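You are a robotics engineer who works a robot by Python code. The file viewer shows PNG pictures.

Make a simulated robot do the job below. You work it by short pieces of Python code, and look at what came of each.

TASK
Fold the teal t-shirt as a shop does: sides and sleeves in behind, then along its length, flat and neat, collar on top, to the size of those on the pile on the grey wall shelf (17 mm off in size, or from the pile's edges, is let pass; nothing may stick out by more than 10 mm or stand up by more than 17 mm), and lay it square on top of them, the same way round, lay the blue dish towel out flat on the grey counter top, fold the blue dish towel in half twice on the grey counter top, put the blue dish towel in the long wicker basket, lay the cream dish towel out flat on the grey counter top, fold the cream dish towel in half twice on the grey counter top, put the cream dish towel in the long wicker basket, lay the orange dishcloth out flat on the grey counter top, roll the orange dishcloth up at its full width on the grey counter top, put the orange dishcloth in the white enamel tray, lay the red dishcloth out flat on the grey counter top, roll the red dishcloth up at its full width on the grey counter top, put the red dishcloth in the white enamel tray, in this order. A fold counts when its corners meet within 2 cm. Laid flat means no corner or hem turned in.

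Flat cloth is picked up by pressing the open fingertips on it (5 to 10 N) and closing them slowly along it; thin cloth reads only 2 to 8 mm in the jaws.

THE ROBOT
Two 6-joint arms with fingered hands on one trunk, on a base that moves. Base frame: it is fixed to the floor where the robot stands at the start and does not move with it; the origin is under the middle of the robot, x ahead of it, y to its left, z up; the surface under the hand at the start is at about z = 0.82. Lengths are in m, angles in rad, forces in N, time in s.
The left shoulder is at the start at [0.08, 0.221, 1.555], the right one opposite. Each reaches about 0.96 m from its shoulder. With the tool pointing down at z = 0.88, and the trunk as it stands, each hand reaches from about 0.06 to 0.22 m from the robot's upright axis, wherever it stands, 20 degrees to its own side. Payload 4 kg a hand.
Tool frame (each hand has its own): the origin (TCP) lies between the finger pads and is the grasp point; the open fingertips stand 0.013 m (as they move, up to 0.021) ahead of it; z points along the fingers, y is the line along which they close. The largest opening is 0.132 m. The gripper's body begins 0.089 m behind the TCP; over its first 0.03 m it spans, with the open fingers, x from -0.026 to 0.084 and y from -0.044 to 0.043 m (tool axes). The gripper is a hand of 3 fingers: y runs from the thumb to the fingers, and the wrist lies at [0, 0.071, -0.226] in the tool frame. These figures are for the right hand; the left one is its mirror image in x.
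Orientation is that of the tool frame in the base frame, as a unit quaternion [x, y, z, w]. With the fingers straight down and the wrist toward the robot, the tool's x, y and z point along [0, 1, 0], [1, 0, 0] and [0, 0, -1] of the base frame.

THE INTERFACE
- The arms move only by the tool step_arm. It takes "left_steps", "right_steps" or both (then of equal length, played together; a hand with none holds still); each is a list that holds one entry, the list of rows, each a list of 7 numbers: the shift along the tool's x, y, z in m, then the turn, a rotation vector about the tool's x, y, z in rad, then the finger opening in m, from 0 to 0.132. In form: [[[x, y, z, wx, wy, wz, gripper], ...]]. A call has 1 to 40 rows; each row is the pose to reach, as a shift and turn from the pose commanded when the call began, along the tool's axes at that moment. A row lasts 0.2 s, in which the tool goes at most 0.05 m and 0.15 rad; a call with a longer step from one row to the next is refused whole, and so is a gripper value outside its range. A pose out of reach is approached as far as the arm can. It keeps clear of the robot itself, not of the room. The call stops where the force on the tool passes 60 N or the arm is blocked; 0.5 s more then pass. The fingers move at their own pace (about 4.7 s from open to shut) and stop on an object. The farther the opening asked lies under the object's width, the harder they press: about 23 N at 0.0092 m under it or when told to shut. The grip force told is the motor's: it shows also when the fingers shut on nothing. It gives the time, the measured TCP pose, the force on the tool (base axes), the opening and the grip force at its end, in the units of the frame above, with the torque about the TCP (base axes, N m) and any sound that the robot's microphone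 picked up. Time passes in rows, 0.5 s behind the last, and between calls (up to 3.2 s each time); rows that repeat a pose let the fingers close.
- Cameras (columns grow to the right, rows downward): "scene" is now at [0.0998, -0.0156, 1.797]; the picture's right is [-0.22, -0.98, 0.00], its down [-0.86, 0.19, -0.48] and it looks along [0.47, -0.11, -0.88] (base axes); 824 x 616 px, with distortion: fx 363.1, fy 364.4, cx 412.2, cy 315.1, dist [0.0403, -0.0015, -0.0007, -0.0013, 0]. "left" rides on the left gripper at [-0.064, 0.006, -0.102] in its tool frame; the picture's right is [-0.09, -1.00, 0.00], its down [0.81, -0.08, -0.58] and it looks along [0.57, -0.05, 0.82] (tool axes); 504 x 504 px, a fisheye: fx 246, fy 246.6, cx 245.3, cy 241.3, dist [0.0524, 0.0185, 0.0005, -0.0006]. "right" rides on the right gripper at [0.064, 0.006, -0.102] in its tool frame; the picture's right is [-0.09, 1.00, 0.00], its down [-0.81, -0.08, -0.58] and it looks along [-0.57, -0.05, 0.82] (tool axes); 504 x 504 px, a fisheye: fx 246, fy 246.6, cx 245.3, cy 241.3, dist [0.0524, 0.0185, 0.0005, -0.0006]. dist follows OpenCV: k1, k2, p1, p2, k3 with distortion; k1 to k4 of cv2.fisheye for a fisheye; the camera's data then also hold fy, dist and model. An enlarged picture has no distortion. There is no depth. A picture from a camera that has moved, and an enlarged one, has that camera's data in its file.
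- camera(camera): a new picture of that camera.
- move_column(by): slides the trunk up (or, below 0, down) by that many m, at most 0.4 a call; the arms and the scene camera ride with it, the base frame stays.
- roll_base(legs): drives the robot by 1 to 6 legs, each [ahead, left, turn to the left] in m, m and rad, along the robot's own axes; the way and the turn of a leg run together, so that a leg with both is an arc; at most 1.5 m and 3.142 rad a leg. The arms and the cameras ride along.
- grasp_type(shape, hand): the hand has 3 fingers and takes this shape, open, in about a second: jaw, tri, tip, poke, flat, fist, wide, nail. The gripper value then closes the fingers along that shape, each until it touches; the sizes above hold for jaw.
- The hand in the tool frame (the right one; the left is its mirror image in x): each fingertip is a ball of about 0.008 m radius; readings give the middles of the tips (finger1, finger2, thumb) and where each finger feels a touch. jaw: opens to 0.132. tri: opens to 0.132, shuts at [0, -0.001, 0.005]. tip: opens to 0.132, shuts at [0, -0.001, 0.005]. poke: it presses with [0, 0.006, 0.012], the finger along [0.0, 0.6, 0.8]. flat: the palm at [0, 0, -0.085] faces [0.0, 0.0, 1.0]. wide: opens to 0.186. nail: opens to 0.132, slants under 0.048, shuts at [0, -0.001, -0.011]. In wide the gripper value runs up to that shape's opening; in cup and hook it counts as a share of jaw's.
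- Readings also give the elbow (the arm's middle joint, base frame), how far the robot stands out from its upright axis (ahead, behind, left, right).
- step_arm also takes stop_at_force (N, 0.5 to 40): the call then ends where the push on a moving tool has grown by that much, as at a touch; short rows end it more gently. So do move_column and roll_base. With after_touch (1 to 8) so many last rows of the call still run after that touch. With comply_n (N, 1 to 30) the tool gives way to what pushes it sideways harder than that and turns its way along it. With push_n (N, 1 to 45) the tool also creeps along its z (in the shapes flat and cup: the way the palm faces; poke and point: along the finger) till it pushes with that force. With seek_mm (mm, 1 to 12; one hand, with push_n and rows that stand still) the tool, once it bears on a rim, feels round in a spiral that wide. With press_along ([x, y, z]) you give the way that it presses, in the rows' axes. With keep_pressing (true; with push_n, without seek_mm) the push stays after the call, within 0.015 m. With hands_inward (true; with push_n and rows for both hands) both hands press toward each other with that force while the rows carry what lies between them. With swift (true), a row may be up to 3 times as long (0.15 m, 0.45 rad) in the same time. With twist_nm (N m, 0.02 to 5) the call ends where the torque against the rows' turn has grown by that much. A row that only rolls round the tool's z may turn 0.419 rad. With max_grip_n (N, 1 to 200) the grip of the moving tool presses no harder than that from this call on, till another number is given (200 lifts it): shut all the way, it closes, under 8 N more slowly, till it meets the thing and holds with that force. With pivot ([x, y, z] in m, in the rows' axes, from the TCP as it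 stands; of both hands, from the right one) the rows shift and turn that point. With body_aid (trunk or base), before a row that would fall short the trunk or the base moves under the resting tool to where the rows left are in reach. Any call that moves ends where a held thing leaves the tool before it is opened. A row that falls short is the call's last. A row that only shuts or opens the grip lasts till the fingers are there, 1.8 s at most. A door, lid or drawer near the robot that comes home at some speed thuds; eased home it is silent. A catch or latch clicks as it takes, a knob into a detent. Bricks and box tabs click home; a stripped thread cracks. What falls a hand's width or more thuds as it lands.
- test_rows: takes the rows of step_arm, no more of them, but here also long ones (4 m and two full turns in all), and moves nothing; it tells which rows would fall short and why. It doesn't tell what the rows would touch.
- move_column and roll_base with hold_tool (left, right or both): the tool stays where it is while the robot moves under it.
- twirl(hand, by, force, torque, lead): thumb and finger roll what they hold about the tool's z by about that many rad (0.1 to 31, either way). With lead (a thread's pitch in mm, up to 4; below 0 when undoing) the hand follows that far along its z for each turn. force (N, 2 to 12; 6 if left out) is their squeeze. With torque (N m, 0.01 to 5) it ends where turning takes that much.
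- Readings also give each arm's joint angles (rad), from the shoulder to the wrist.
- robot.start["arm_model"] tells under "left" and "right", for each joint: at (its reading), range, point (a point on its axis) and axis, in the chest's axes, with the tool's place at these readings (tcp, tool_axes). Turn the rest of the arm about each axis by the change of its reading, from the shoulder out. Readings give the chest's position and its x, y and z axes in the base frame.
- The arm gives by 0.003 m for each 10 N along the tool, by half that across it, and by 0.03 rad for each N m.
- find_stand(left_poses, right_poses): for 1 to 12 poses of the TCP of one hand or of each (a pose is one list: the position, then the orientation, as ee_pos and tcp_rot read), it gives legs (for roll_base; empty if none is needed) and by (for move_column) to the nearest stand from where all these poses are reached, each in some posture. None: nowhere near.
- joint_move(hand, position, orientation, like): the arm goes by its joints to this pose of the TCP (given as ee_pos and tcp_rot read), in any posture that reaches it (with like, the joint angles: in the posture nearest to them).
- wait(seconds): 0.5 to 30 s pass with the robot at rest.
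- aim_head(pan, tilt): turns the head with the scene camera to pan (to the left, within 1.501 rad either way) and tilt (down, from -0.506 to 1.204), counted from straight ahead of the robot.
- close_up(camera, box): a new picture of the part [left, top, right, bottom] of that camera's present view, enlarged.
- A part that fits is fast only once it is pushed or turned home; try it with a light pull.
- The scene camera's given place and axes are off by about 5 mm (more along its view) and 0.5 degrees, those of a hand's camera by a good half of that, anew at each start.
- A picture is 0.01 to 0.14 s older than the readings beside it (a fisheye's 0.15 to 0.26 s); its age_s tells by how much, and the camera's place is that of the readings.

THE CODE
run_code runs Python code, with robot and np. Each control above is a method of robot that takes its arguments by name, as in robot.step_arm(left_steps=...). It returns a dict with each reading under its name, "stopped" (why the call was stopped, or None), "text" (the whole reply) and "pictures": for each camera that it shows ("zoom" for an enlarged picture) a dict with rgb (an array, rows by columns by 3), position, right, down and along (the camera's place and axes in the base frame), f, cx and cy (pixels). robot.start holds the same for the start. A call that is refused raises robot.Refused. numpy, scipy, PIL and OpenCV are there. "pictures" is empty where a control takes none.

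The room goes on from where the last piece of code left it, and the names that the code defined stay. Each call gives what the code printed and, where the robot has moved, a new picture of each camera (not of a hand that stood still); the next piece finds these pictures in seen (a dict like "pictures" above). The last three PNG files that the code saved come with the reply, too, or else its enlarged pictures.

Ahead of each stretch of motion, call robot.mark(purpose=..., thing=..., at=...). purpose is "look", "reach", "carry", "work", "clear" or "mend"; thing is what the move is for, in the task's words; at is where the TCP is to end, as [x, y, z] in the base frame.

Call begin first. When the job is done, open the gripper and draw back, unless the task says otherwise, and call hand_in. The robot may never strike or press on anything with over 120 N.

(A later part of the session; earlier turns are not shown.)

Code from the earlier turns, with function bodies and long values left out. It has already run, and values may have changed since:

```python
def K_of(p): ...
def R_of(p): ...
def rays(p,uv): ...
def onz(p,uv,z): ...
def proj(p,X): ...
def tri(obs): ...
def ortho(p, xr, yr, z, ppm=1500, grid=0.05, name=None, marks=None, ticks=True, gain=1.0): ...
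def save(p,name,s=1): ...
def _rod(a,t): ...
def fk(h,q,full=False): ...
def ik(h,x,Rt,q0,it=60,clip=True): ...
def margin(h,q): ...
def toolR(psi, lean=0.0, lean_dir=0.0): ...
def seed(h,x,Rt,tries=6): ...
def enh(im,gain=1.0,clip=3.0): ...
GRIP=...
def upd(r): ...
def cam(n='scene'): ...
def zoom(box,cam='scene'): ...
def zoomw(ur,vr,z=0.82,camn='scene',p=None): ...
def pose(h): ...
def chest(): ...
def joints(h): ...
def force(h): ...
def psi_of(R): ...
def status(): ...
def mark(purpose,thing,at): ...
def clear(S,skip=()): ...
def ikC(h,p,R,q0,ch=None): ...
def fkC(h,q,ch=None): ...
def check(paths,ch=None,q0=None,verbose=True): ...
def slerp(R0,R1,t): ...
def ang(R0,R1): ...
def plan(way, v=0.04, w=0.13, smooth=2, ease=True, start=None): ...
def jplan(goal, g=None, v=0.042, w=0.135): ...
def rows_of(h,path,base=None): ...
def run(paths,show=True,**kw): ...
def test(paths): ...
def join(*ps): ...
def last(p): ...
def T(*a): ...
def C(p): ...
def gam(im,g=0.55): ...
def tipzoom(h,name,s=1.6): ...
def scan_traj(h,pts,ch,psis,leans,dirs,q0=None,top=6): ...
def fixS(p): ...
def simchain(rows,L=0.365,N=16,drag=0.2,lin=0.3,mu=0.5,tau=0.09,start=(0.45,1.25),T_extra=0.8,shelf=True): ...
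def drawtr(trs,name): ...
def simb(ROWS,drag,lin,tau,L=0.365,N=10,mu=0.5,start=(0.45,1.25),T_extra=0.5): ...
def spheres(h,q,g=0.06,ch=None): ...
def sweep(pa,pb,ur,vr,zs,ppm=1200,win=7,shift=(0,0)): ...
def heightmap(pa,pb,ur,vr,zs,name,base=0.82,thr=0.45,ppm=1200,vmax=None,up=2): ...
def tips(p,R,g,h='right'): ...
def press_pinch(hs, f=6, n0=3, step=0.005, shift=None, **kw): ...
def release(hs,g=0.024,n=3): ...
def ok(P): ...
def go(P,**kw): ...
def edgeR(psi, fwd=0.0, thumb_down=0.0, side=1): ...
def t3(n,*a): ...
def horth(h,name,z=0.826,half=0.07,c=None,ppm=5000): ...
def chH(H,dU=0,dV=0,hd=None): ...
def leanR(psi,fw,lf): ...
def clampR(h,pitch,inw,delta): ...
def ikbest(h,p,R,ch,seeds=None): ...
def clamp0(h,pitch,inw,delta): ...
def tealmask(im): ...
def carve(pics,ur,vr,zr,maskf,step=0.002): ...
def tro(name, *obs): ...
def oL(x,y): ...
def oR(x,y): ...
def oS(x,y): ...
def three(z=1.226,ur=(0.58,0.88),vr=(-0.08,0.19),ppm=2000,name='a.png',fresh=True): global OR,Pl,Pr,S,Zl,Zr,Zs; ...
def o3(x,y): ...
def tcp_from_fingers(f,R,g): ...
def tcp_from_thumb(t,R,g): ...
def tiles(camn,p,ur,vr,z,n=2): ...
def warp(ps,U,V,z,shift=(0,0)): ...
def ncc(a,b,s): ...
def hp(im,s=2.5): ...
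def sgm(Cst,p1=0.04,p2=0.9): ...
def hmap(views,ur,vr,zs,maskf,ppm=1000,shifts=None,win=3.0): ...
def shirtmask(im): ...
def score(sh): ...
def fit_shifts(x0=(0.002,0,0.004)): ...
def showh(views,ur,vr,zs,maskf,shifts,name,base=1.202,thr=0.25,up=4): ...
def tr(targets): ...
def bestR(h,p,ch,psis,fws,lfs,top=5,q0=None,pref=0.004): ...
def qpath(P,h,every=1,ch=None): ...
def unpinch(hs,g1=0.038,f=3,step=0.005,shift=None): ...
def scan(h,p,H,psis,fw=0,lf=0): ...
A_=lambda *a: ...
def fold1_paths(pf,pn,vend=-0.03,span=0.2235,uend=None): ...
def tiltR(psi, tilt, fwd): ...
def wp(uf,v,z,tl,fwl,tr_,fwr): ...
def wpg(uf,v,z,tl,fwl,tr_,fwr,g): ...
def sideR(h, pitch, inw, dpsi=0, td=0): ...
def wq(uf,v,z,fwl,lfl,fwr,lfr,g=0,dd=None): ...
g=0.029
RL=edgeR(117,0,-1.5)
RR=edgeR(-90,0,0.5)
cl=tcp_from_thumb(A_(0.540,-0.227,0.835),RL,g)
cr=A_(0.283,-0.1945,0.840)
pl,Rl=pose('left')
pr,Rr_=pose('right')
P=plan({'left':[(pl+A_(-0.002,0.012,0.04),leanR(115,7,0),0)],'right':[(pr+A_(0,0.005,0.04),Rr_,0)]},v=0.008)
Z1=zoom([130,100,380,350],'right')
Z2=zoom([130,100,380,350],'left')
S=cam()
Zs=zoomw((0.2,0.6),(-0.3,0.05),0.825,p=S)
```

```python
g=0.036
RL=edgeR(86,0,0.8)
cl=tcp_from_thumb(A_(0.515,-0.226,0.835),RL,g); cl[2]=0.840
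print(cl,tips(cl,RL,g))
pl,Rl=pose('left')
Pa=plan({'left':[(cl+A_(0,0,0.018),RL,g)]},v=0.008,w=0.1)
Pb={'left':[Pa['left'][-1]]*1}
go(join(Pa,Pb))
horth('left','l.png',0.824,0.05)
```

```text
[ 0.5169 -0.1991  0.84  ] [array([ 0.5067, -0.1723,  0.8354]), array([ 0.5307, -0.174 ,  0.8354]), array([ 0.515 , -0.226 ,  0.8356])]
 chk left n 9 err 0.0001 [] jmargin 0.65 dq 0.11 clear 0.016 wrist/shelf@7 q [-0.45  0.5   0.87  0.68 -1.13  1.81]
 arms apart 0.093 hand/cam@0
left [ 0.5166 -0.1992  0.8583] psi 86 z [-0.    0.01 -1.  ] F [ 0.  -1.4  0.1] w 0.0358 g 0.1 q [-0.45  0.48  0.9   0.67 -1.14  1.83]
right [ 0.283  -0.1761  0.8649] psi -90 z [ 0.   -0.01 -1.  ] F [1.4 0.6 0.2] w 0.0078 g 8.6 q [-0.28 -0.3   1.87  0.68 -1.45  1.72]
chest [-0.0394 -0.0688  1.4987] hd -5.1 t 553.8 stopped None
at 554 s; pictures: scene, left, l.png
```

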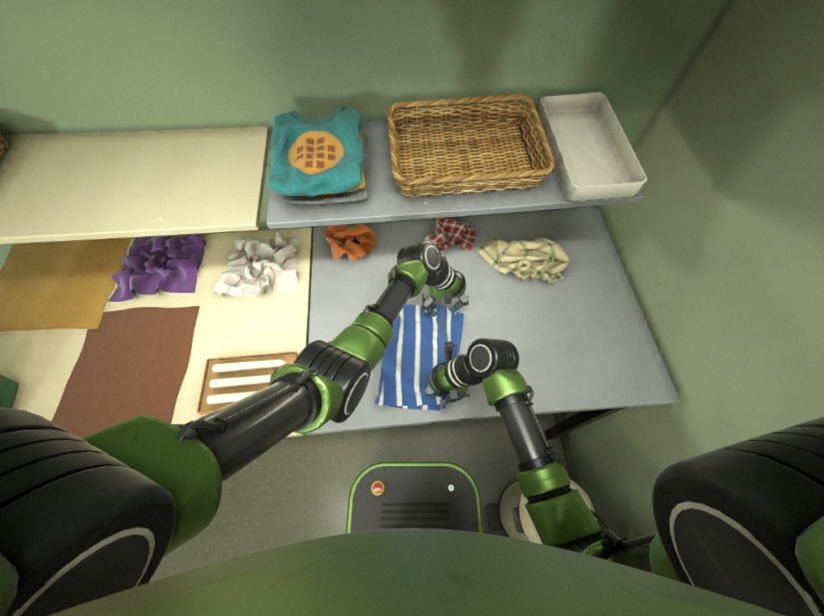

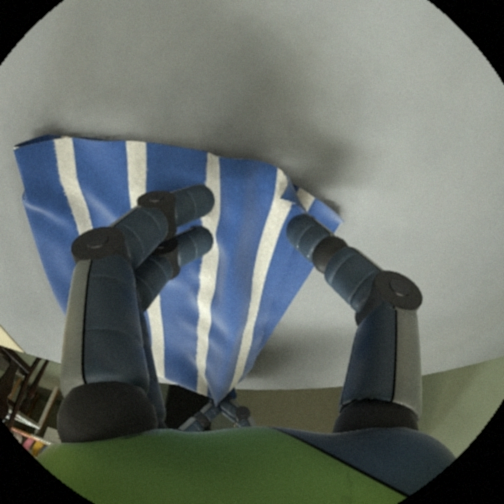

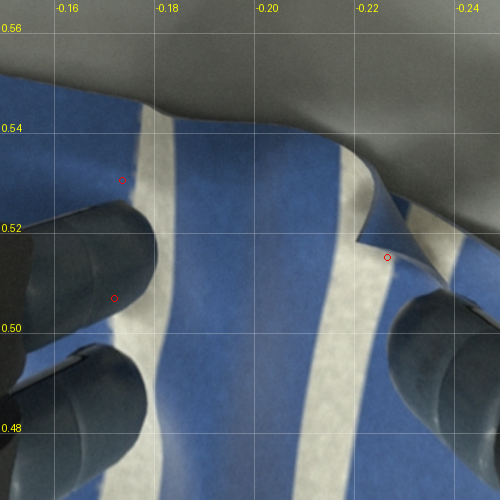

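```python
cl=tcp_from_thumb(A_(0.507,-0.222,0.835),RL,g); cl[2]=0.840
go(plan({'left':[(cl+A_(0,0,0.01),RL,g),(cl,RL,g)]},v=0.007),show=False)
press_pinch(['left'],f=5,step=0.004,shift={'left':1})
Z2=zoom([160,130,340,310],'left'); save(enh(Z2['rgb']),'z1.png')
pl,Rl=pose('left')
go(plan({'left':[(pl+A_(0.002,0.006,0.034),leanR(88,6,0),0)]},v=0.008))
Z2=zoom([130,100,380,350],'left'); save(enh(Z2['rgb']),'z2.png')
S=cam(); Zs=zoomw((0.2,0.6),(-0.3,0.05),0.825,p=S); ortho(Zs,(0.2,0.62),(-0.33,0.05),0.823,2000,name='a.png')
```

```text
chk left n 6 err 0.0001 [] jmargin 0.80 dq 0.03 clear 0.017 wrist/shelf@0 q [-0.45  0.49  0.84  0.69 -1.09  1.78]
 arms apart 0.094 palm/cam@3
left [ 0.5111 -0.1783  0.8327] psi 86 z [ 0.01  0.01 -1.  ] F [-0.8 -2.6  4.4] w 0.0138 g 8.9 q [-0.42  0.46  0.87  0.7  -1.1   1.75]
right [ 0.2829 -0.1761  0.8649] psi -90 z [ 0.   -0.01 -1.  ] F [1.4 0.5 0.3] w 0.0078 g 8.6 q [-0.28 -0.3   1.87  0.68 -1.45  1.72]
chest [-0.0401 -0.0688  1.4987] hd -5.1 t 558.2 stopped None
left tips [[-0.0119, 0.0082, 0.0021], [0.0117, 0.0097, 0.0017], [-0.0002, -0.01, 0.0005]]
 chk left n 7 err 0.0001 [] jmargin 0.83 dq 0.06 clear 0.030 tknuckle/counter@0 q [-0.43  0.35  1.13  0.63 -1.12  1.84]
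 arms apart 0.086 palm/cam@6
left [ 0.5123 -0.1707  0.8647] psi 88 z [ 0.1   0.01 -0.99] F [-0.3 -0.7  0.1] w 0.007 g 9.0 q [-0.43  0.34  1.15  0.62 -1.13  1.84]
right [ 0.2831 -0.176   0.8648] psi -90 z [ 0.   -0.01 -1.  ] F [1.3 0.5 0.3] w 0.0078 g 8.8 q [-0.28 -0.3   1.87  0.68 -1.45  1.72]
chest [-0.0395 -0.0687  1.4987] hd -5.1 t 560.3 stopped None
at 560 s; pictures: scene, left, z1.png, z2.png, a.png
```

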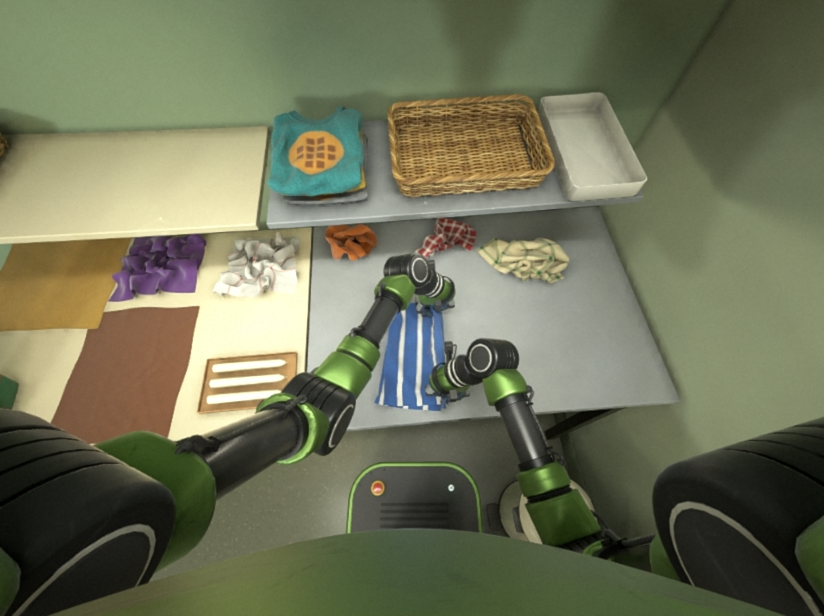

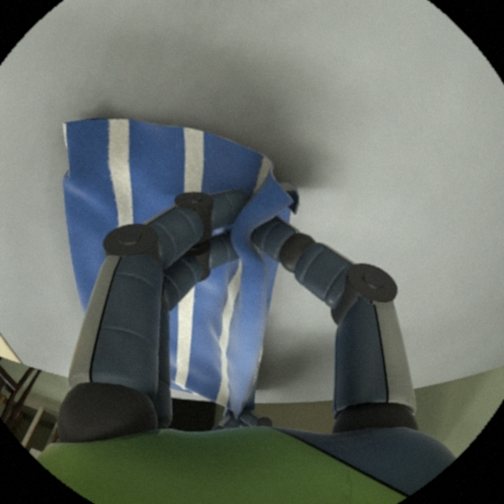

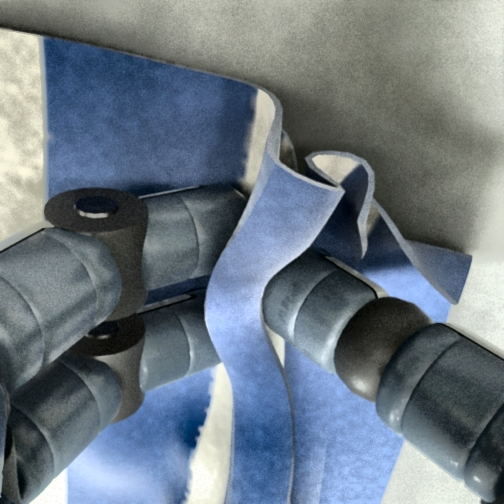

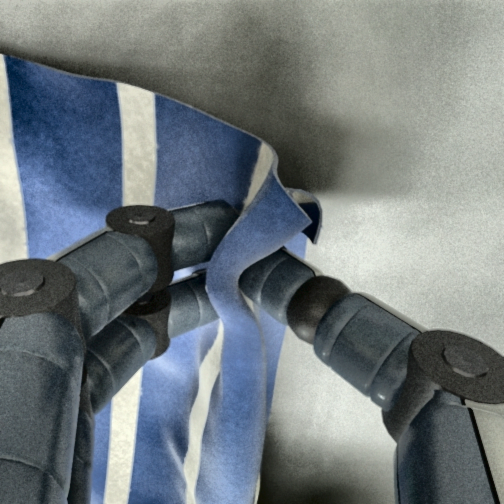

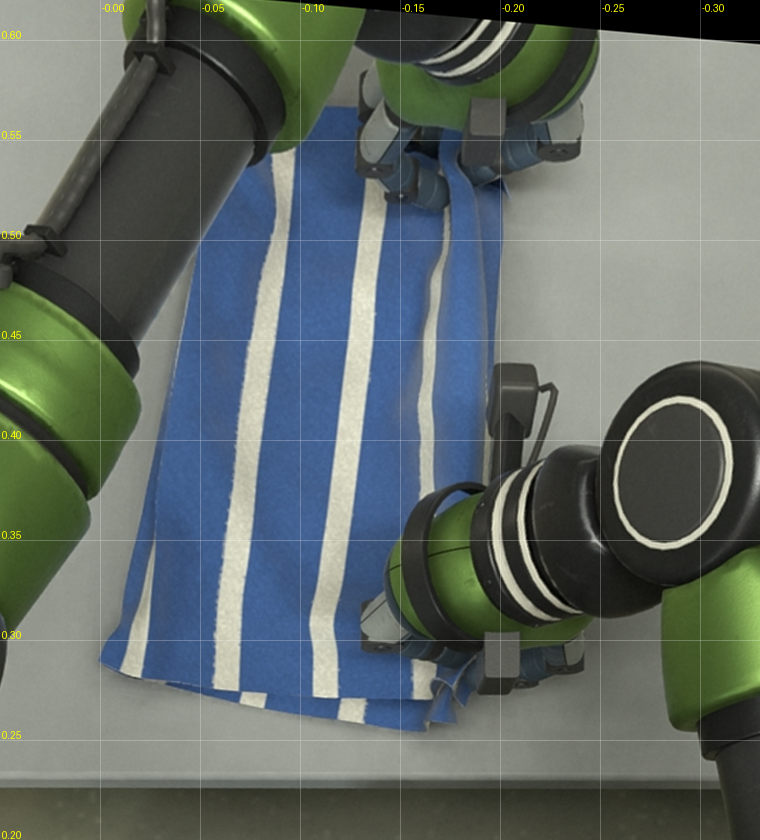

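```python
d=0.233
mark('mend','blue dish towel',[0.285,0.0,1.15])
upd(robot.move_column(by=0.085))
Wl=[wq(0.515,-0.10,1.04,24,0,0,4),wq(0.52,0.0,1.15,30,-5,2,12)]
P=plan({'left':[w[0] for w in Wl],'right':[w[1] for w in Wl]},v=0.025)
go(P,minclear=0.005)
S=cam(); Zs=zoomw((0.2,0.6),(-0.3,0.05),0.825,p=S); ortho(Zs,(0.2,0.62),(-0.33,0.05),0.823,2000,name='a.png')
```

```text
chk left n 13 err 0.0001 [] jmargin 0.50 dq 0.13 clear 0.005 cam/shelf@3 q [-0.07  0.    2.07  0.7  -1.44  1.67]
 chk right n 13 err 0.0001 [] jmargin 0.36 dq 0.07 clear 0.150 tknuckle/counter@0 q [-0.69 -0.08  2.21  0.69 -1.5   2.34]
 arms apart 0.044 fore/palm@12
Traceback (most recent call last):
  File "code217", line 6, in <module>
    go(P,minclear=0.005)
    ~~^^^^^^^^^^^^^^^^^^
  File "code61", line 16, in go
    return _go(P,**kw)
  File "code20", line 6, in go
    raise RuntimeError('not run: '+str(bad))
RuntimeError: not run: ['left']
at 562 s; pictures: scene, right, left
```

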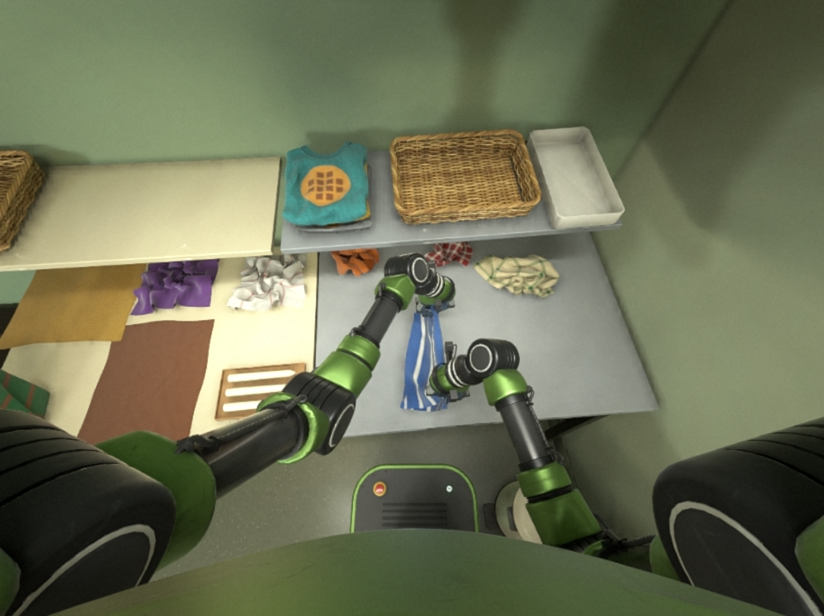

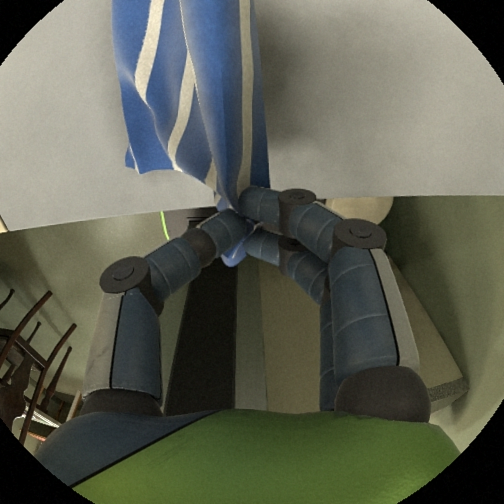

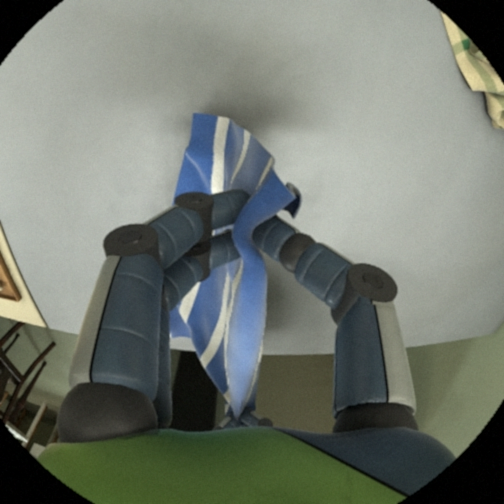

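```python
Wl=[wq(0.508,-0.15,0.99,22,0,0,2),wq(0.512,-0.09,1.07,30,0,0,6),wq(0.52,0.0,1.16,30,-5,2,12)]
P=plan({'left':[w[0] for w in Wl],'right':[w[1] for w in Wl]},v=0.025)
go(P,minclear=0.005)
S=cam(); Zs=zoomw((0.2,0.6),(-0.3,0.05),0.825,p=S); ortho(Zs,(0.2,0.62),(-0.33,0.05),0.823,2000,name='a.png')
```

```text
chk left n 14 err 0.0001 [] jmargin 0.48 dq 0.14 clear 0.021 cam/shelf@3 q [-0.07  0.01  2.08  0.7  -1.47  1.69]
 chk right n 14 err 0.0001 [] jmargin 0.34 dq 0.06 clear 0.150 tknuckle/counter@0 q [-0.69 -0.07  2.23  0.69 -1.53  2.36]
 arms apart 0.043 palm/cam@7
left [0.5203 0.0011 1.1607] psi 89 z [ 0.5  -0.08 -0.86] F [-1.7 -1.2 -0.2] w 0.0069 g 8.7 q [-0.07  0.01  2.1   0.69 -1.47  1.7 ]
right [0.2884 0.0017 1.1607] psi -90 z [ 0.03  0.21 -0.98] F [ 2.6  0.  -0.1] w 0.0078 g 8.9 q [-0.69 -0.06  2.23  0.69 -1.53  2.37]
chest [-0.0397 -0.0674  1.5833] hd -5.1 t 565.5 stopped None
at 566 s; pictures: scene, right, left, a.png
```

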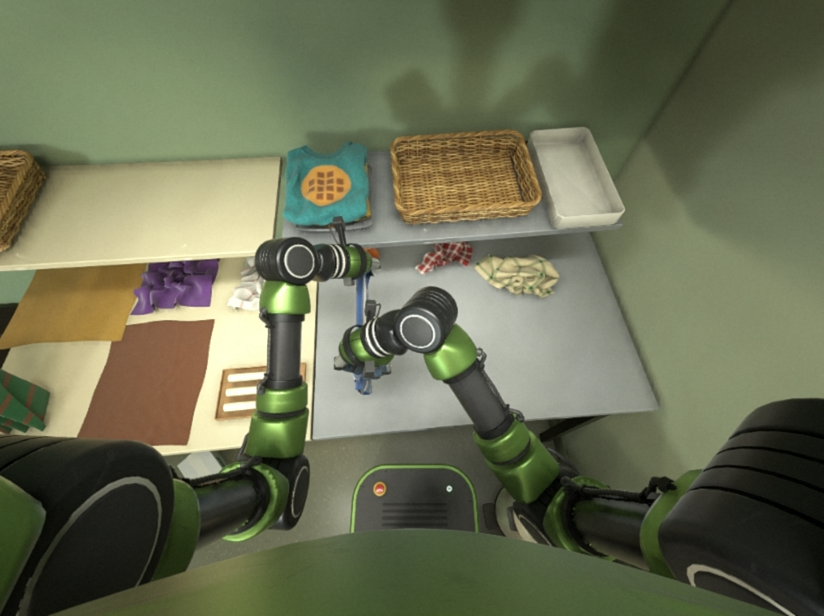

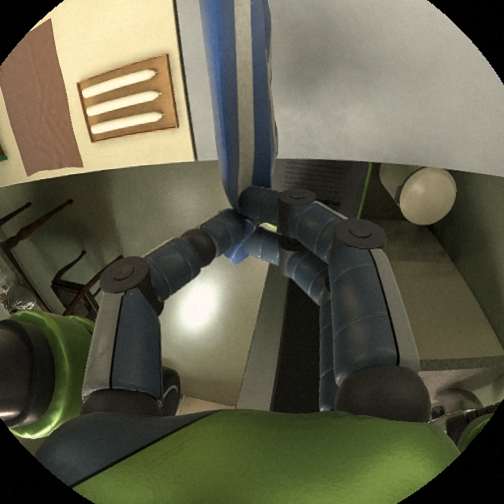

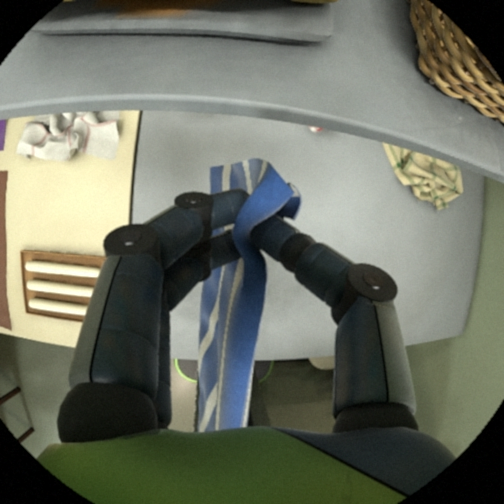

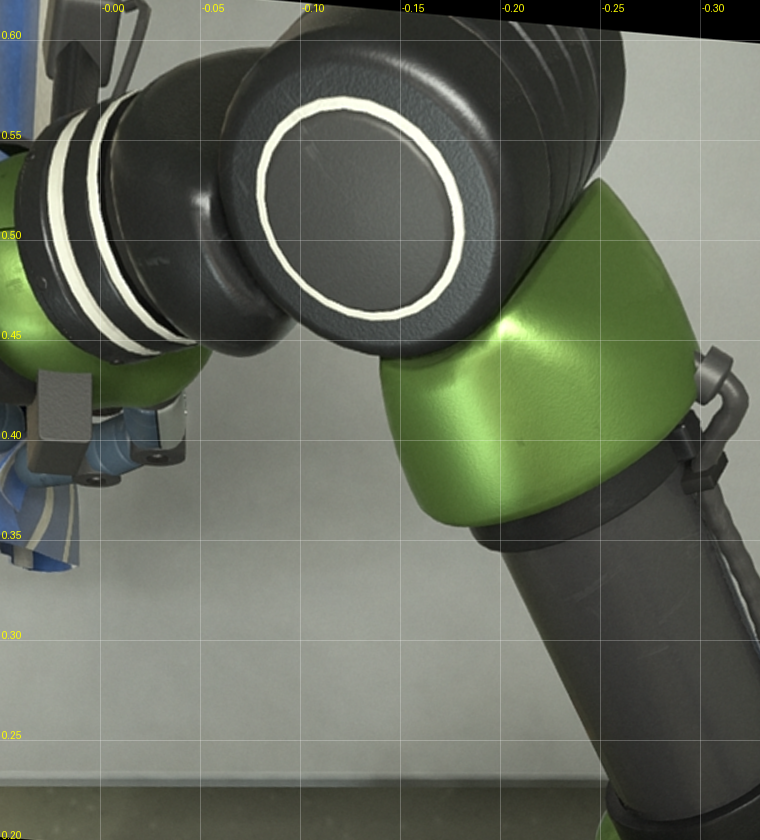

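```python
d=0.231
mark('mend','blue dish towel',[0.285,-0.125,0.84])
upd(robot.move_column(by=-0.028))
Wd=[wq(0.515,0.07,1.06,28,-5,2,6),wq(0.512,0.03,1.0,22,-3,2,4),wq(0.514,-0.05,0.925,12,0,1,3),wq(0.516,-0.125,0.852,3,1,0,-0.5),wq(0.516,-0.13,0.841,2,1,0,-0.5)]
P=plan({'left':[w[0] for w in Wd],'right':[w[1] for w in Wd]},v=[0.025,0.02,0.022,0.022,0.007])
go(P,minclear=0.005)
S=cam(); Zs=zoomw((0.2,0.6),(-0.25,0.15),0.825,p=S); ortho(Zs,(0.2,0.62),(-0.25,0.15),0.823,2000,name='a.png')
Z1=zoom([160,120,340,300],'right'); save(enh(Z1['rgb']),'z1.png')
Z2=zoom([160,130,340,310],'left'); save(enh(Z2['rgb']),'z2.png')
```

```text
chk left n 22 err 0.0001 [] jmargin 0.48 dq 0.13 clear 0.017 cam/shelf@8 q [-0.34  0.45  0.73  0.75 -0.97  1.62]
 chk right n 22 err 0.0001 [] jmargin 0.36 dq 0.07 clear 0.037 tknuckle/counter@21 q [-0.43 -0.21  1.55  0.71 -1.18  1.69]
 arms apart 0.017 fore/palm@4
left [ 0.5155 -0.131   0.8404] psi 90 z [ 0.04  0.01 -1.  ] F [-0.6 -1.2  0.7] w 0.0067 g 9.0 q [-0.35  0.43  0.75  0.74 -0.98  1.62]
right [ 0.286  -0.1315  0.8404] psi -90 z [ 0.01 -0.01 -1.  ] F [0.9 1.  1. ] w 0.0077 g 9.4 q [-0.44 -0.22  1.56  0.7  -1.17  1.68]
chest [-0.0393 -0.0684  1.556 ] hd -5.1 t 572.0 stopped None
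at 572 s; pictures: scene, right, left, a.png, z1.png, z2.png
```

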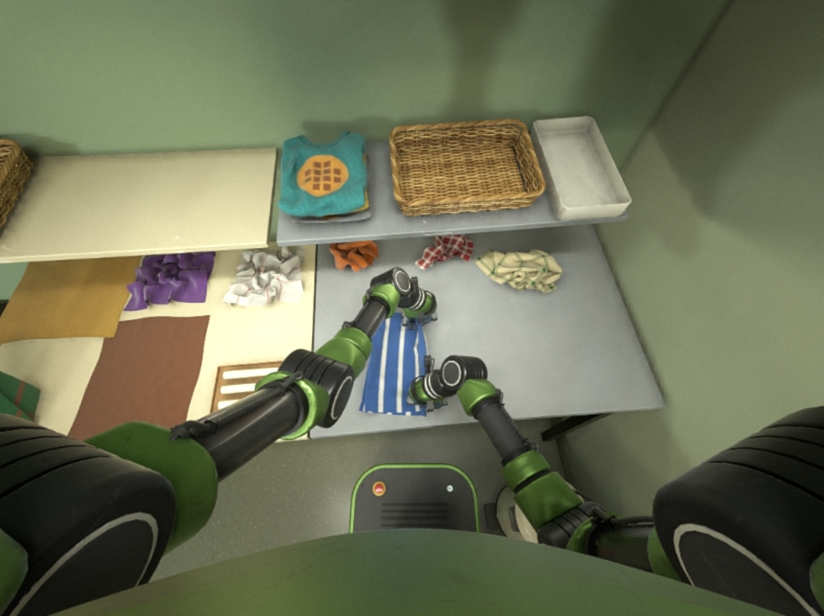

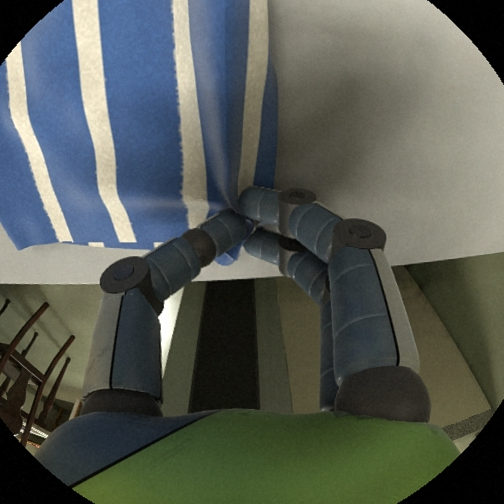

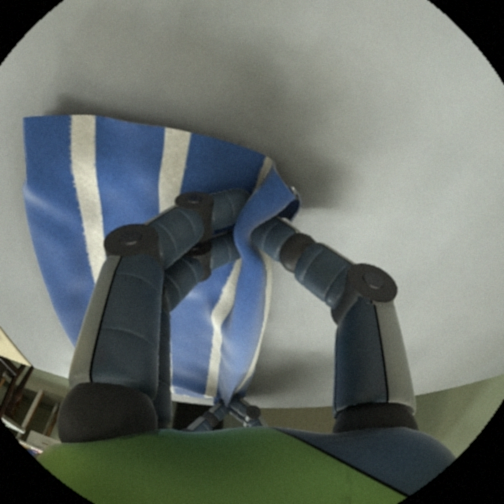

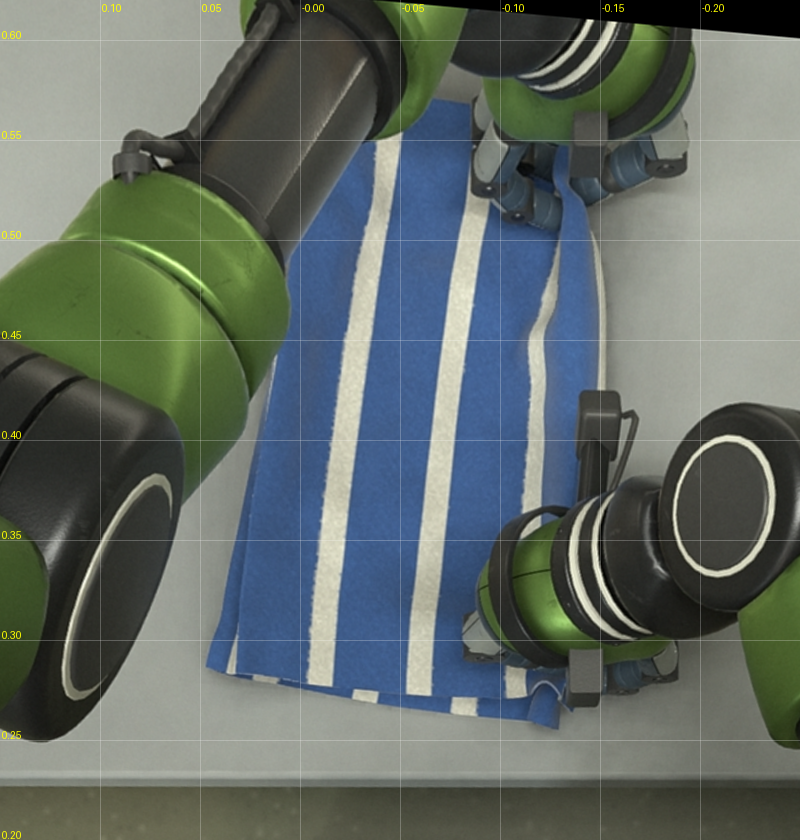

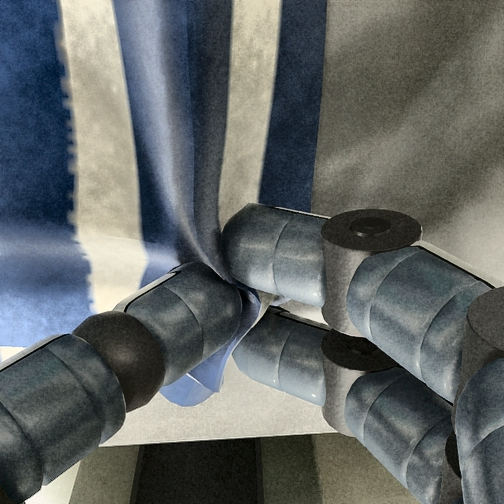

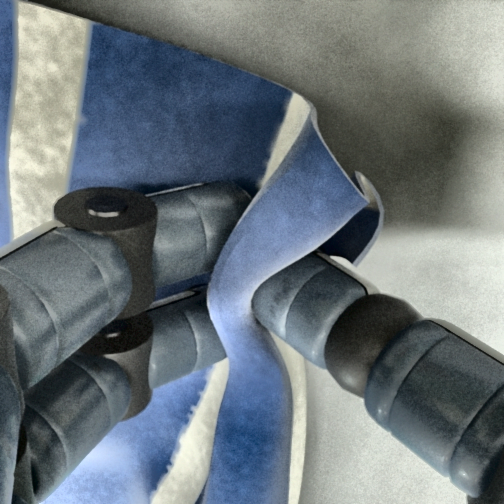

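```python
unpinch(['right'],g1=0.036,f=4,step=0.004,shift={'right':-1})
pr,Rr_=pose('right'); g=GRIP['right']
Pa={'right':[(pr+A_(0,0,0.006),Rr_,g),(pr+A_(0,0,0.014),Rr_,g),(pr+A_(0,0,0.022),Rr_,g)]}
Pb=plan({'right':[(A_(0.29,-0.165,0.857),edgeR(-25,4,1),0.034)]},v=0.01,w=0.14,start=last(Pa))
go(join(Pa,Pb))
horth('right','r.png',0.823,0.06)
S=cam(); Zs=zoomw((0.2,0.6),(-0.25,0.15),0.825,p=S); ortho(Zs,(0.2,0.62),(-0.25,0.15),0.823,2000,name='a.png')
```

```text
left [ 0.5154 -0.1311  0.8403] psi 90 z [ 0.04  0.01 -1.  ] F [-0.2 -1.2  0.6] w 0.0067 g 8.7 q [-0.35  0.43  0.75  0.74 -0.98  1.62]
right [ 0.2861 -0.1429  0.8352] psi -90 z [ 0.01 -0.01 -1.  ] F [1.  0.1 3.4] w 0.0381 g 0.1 q [-0.39 -0.22  1.54  0.71 -1.18  1.64]
chest [-0.0396 -0.0686  1.556 ] hd -5.1 t 575.0 stopped None
 chk right n 14 err 0.0001 [] jmargin 0.12 dq 0.11 clear 0.037 tknuckle/counter@0 q [-0.35 -0.08  1.48  0.49 -1.88  0.71]
 arms apart 0.089 palm/cam@4
left [ 0.5155 -0.131   0.8402] psi 90 z [ 0.04  0.01 -1.  ] F [-0.1 -1.1  0.5] w 0.0067 g 9.1 q [-0.35  0.43  0.76  0.74 -0.98  1.62]
right [ 0.2895 -0.165   0.8554] psi -25 z [ 0.04  0.06 -1.  ] F [1.2 0.8 0.4] w 0.0333 g 0.1 q [-0.35 -0.09  1.48  0.49 -1.88  0.71]
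chest [-0.039  -0.0684  1.556 ] hd -5.1 t 578.2 stopped None
at 578 s; pictures: scene, right, r.png, a.png
```

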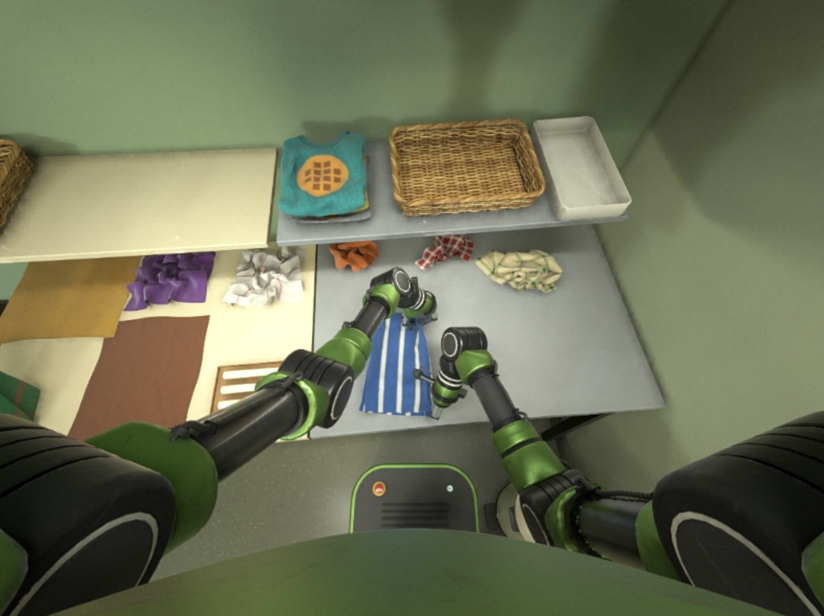

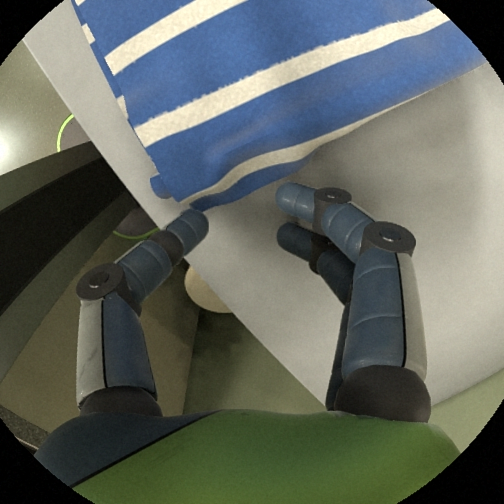

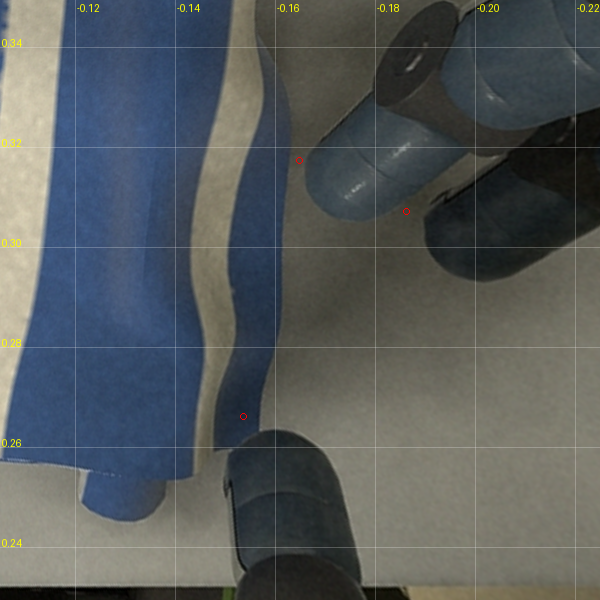

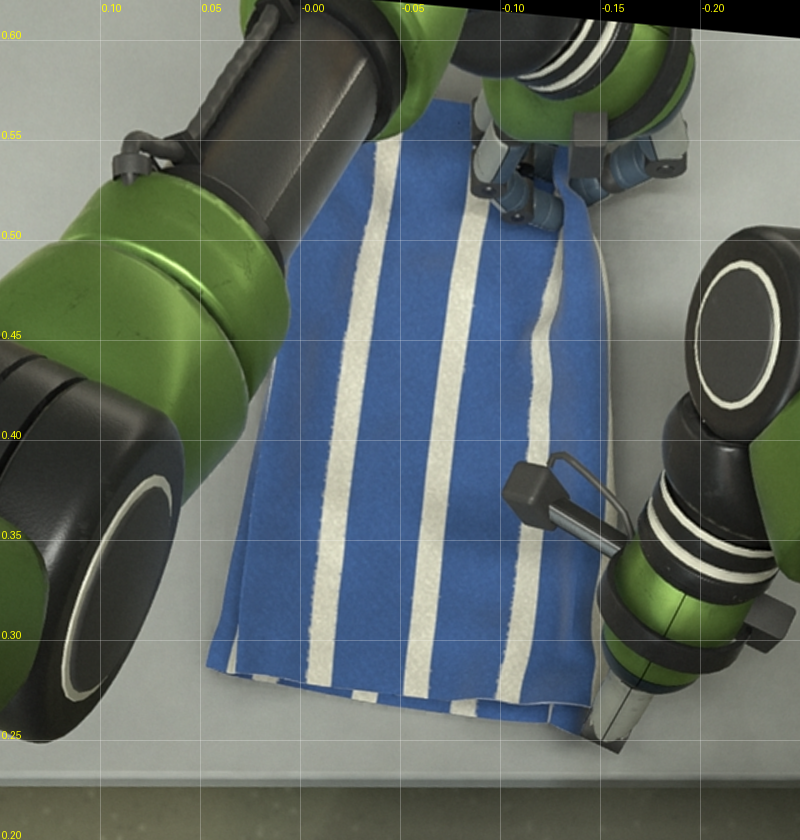

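```python
g=0.036; RR=edgeR(-15,0,0.8); cr=A_(0.294,-0.156,0.840)
print(tips(cr,RR,g))
go(plan({'right':[(cr+A_(0,0,0.011),RR,g),(cr,RR,g)]},v=0.006),show=False)
press_pinch(['right'],f=6,step=0.004)
Z1=zoom([160,120,340,300],'right'); save(enh(Z1['rgb']),'z1.png')
pr,Rr_=pose('right')
go(plan({'right':[(pr+A_(0,0.003,0.02),leanR(-22,5,0),0),(pr+A_(0,0.01,0.05),leanR(-40,10,0),0)]},v=0.009))
Z1=zoom([110,70,390,350],'right'); save(enh(Z1['rgb']),'z2.png')
S=cam(); Zs=zoomw((0.2,0.6),(-0.25,0.15),0.825,p=S); ortho(Zs,(0.2,0.62),(-0.25,0.15),0.823,2000,name='a.png')
```

```text
[array([ 0.3223, -0.1512,  0.8354]), array([ 0.3161, -0.1743,  0.8354]), array([ 0.268 , -0.149 ,  0.8356])]
 chk right n 6 err 0.0000 [] jmargin 0.08 dq 0.04 clear 0.035 tknuckle/counter@5 q [-0.43  0.    1.34  0.39 -1.91  0.62]
 arms apart 0.060 fore/wrist@3
left [ 0.5152 -0.131   0.8402] psi 90 z [ 0.04  0.01 -1.  ] F [-1.2 -1.3  0.7] w 0.0067 g 8.7 q [-0.35  0.43  0.75  0.74 -0.98  1.62]
right [ 0.2957 -0.1563  0.833 ] psi -15 z [ 0.02 -0.01 -1.  ] F [3.6 0.1 5.7] w 0.0078 g 9.8 q [-0.43  0.    1.32  0.38 -1.89  0.62]
chest [-0.0392 -0.0683  1.556 ] hd -5.1 t 584.6 stopped None
right tips [[0.0122, 0.0092, 0.0027], [-0.0119, 0.0064, 0.0035], [-0.0002, -0.0059, 0.0013]]
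 chk right n 8 err 0.0001 [] jmargin 0.13 dq 0.08 clear 0.030 tknuckle/counter@0 q [-0.43 -0.17  1.66  0.54 -1.7   1.01]
 arms apart 0.063 fore/wrist@0
left [ 0.5155 -0.131   0.8403] psi 90 z [ 0.04  0.01 -1.  ] F [-0.2 -1.3  0.6] w 0.0067 g 9.4 q [-0.35  0.43  0.75  0.74 -0.98  1.62]
right [ 0.2947 -0.146   0.8814] psi -40 z [ 0.17  0.   -0.99] F [0.3 0.4 0.1] w 0.003 g 9.2 q [-0.43 -0.18  1.67  0.54 -1.7   1.  ]
chest [-0.0392 -0.0684  1.556 ] hd -5.1 t 586.7 stopped None
at 587 s; pictures: scene, right, z1.png, z2.png, a.png
```

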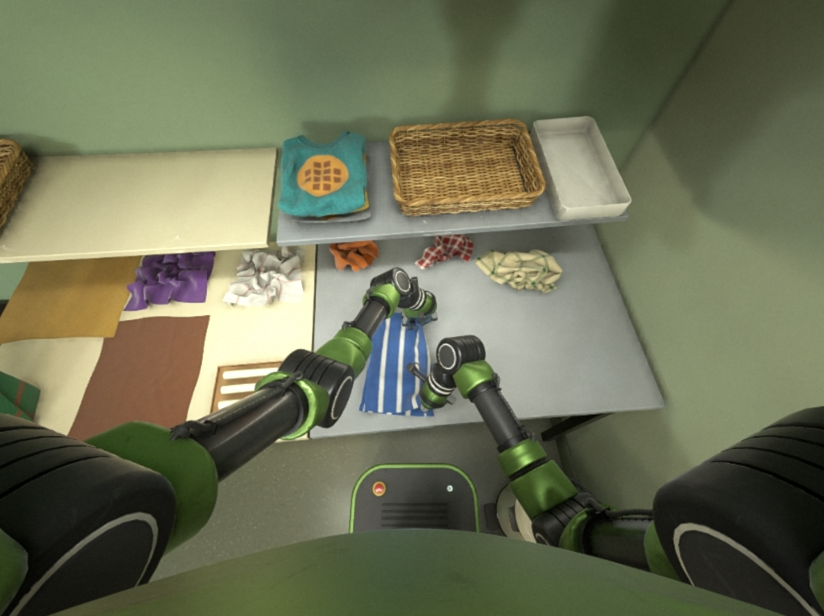

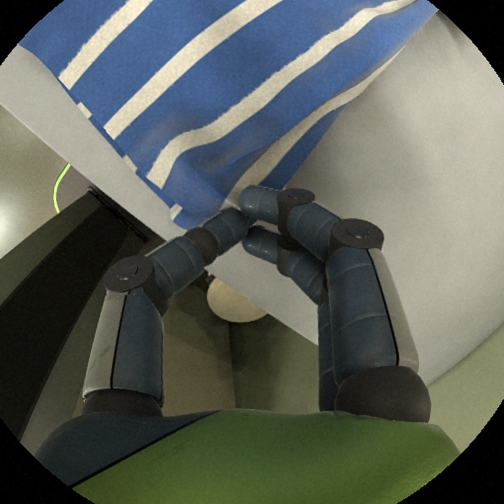

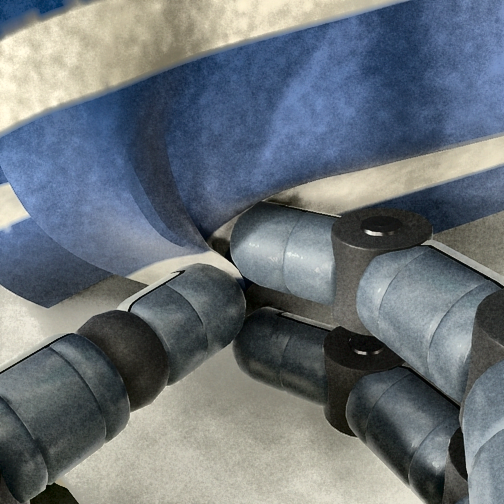

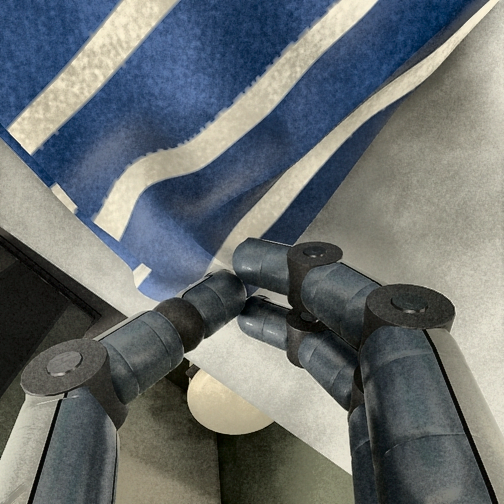

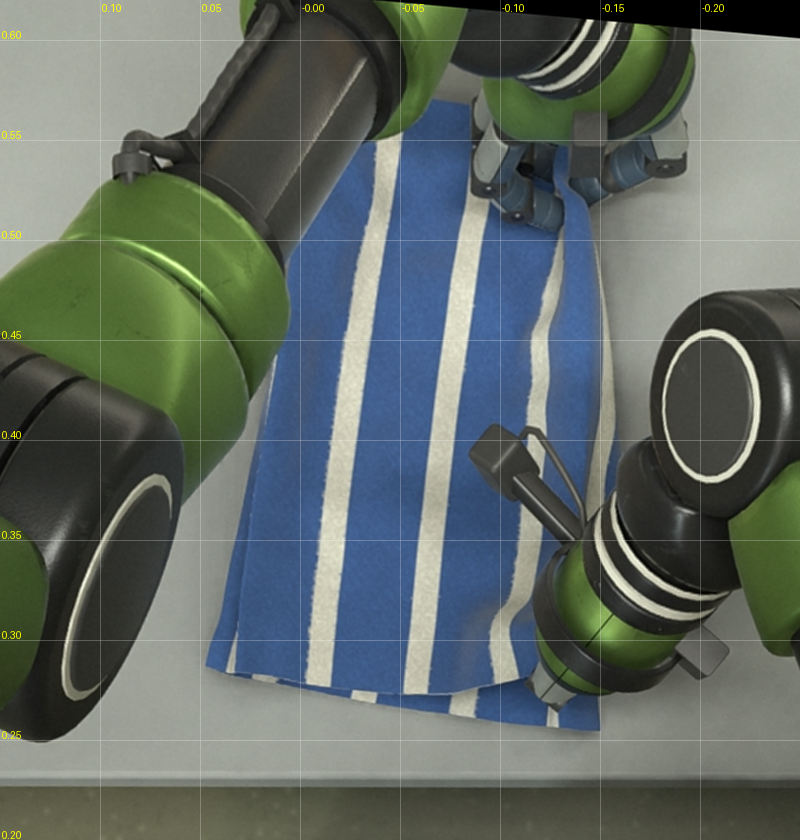

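```python
go(plan({'right':[(A_(0.30,-0.15,0.872),leanR(-75,3,0),0.036)]},v=0.01,w=0.12),show=False)
upd(robot.wait(seconds=0.5))
horth('right','r.png',0.826,0.06)
Z1=zoom([130,110,350,330],'right'); save(enh(Z1['rgb']),'z1.png')
S=cam(); Z2=zoomw((0.24,0.36),(-0.19,-0.06),0.825,p=S); save(enh(Z2['rgb']),'z2.png')
```

```text
chk right n 8 err 0.0000 [] jmargin 0.32 dq 0.08 clear 0.067 tknuckle/counter@7 q [-0.35 -0.19  1.63  0.69 -1.43  1.45]
 arms apart 0.083 palm/cam@7
at 589 s; pictures: scene, right, r.png, z1.png, z2.png
```

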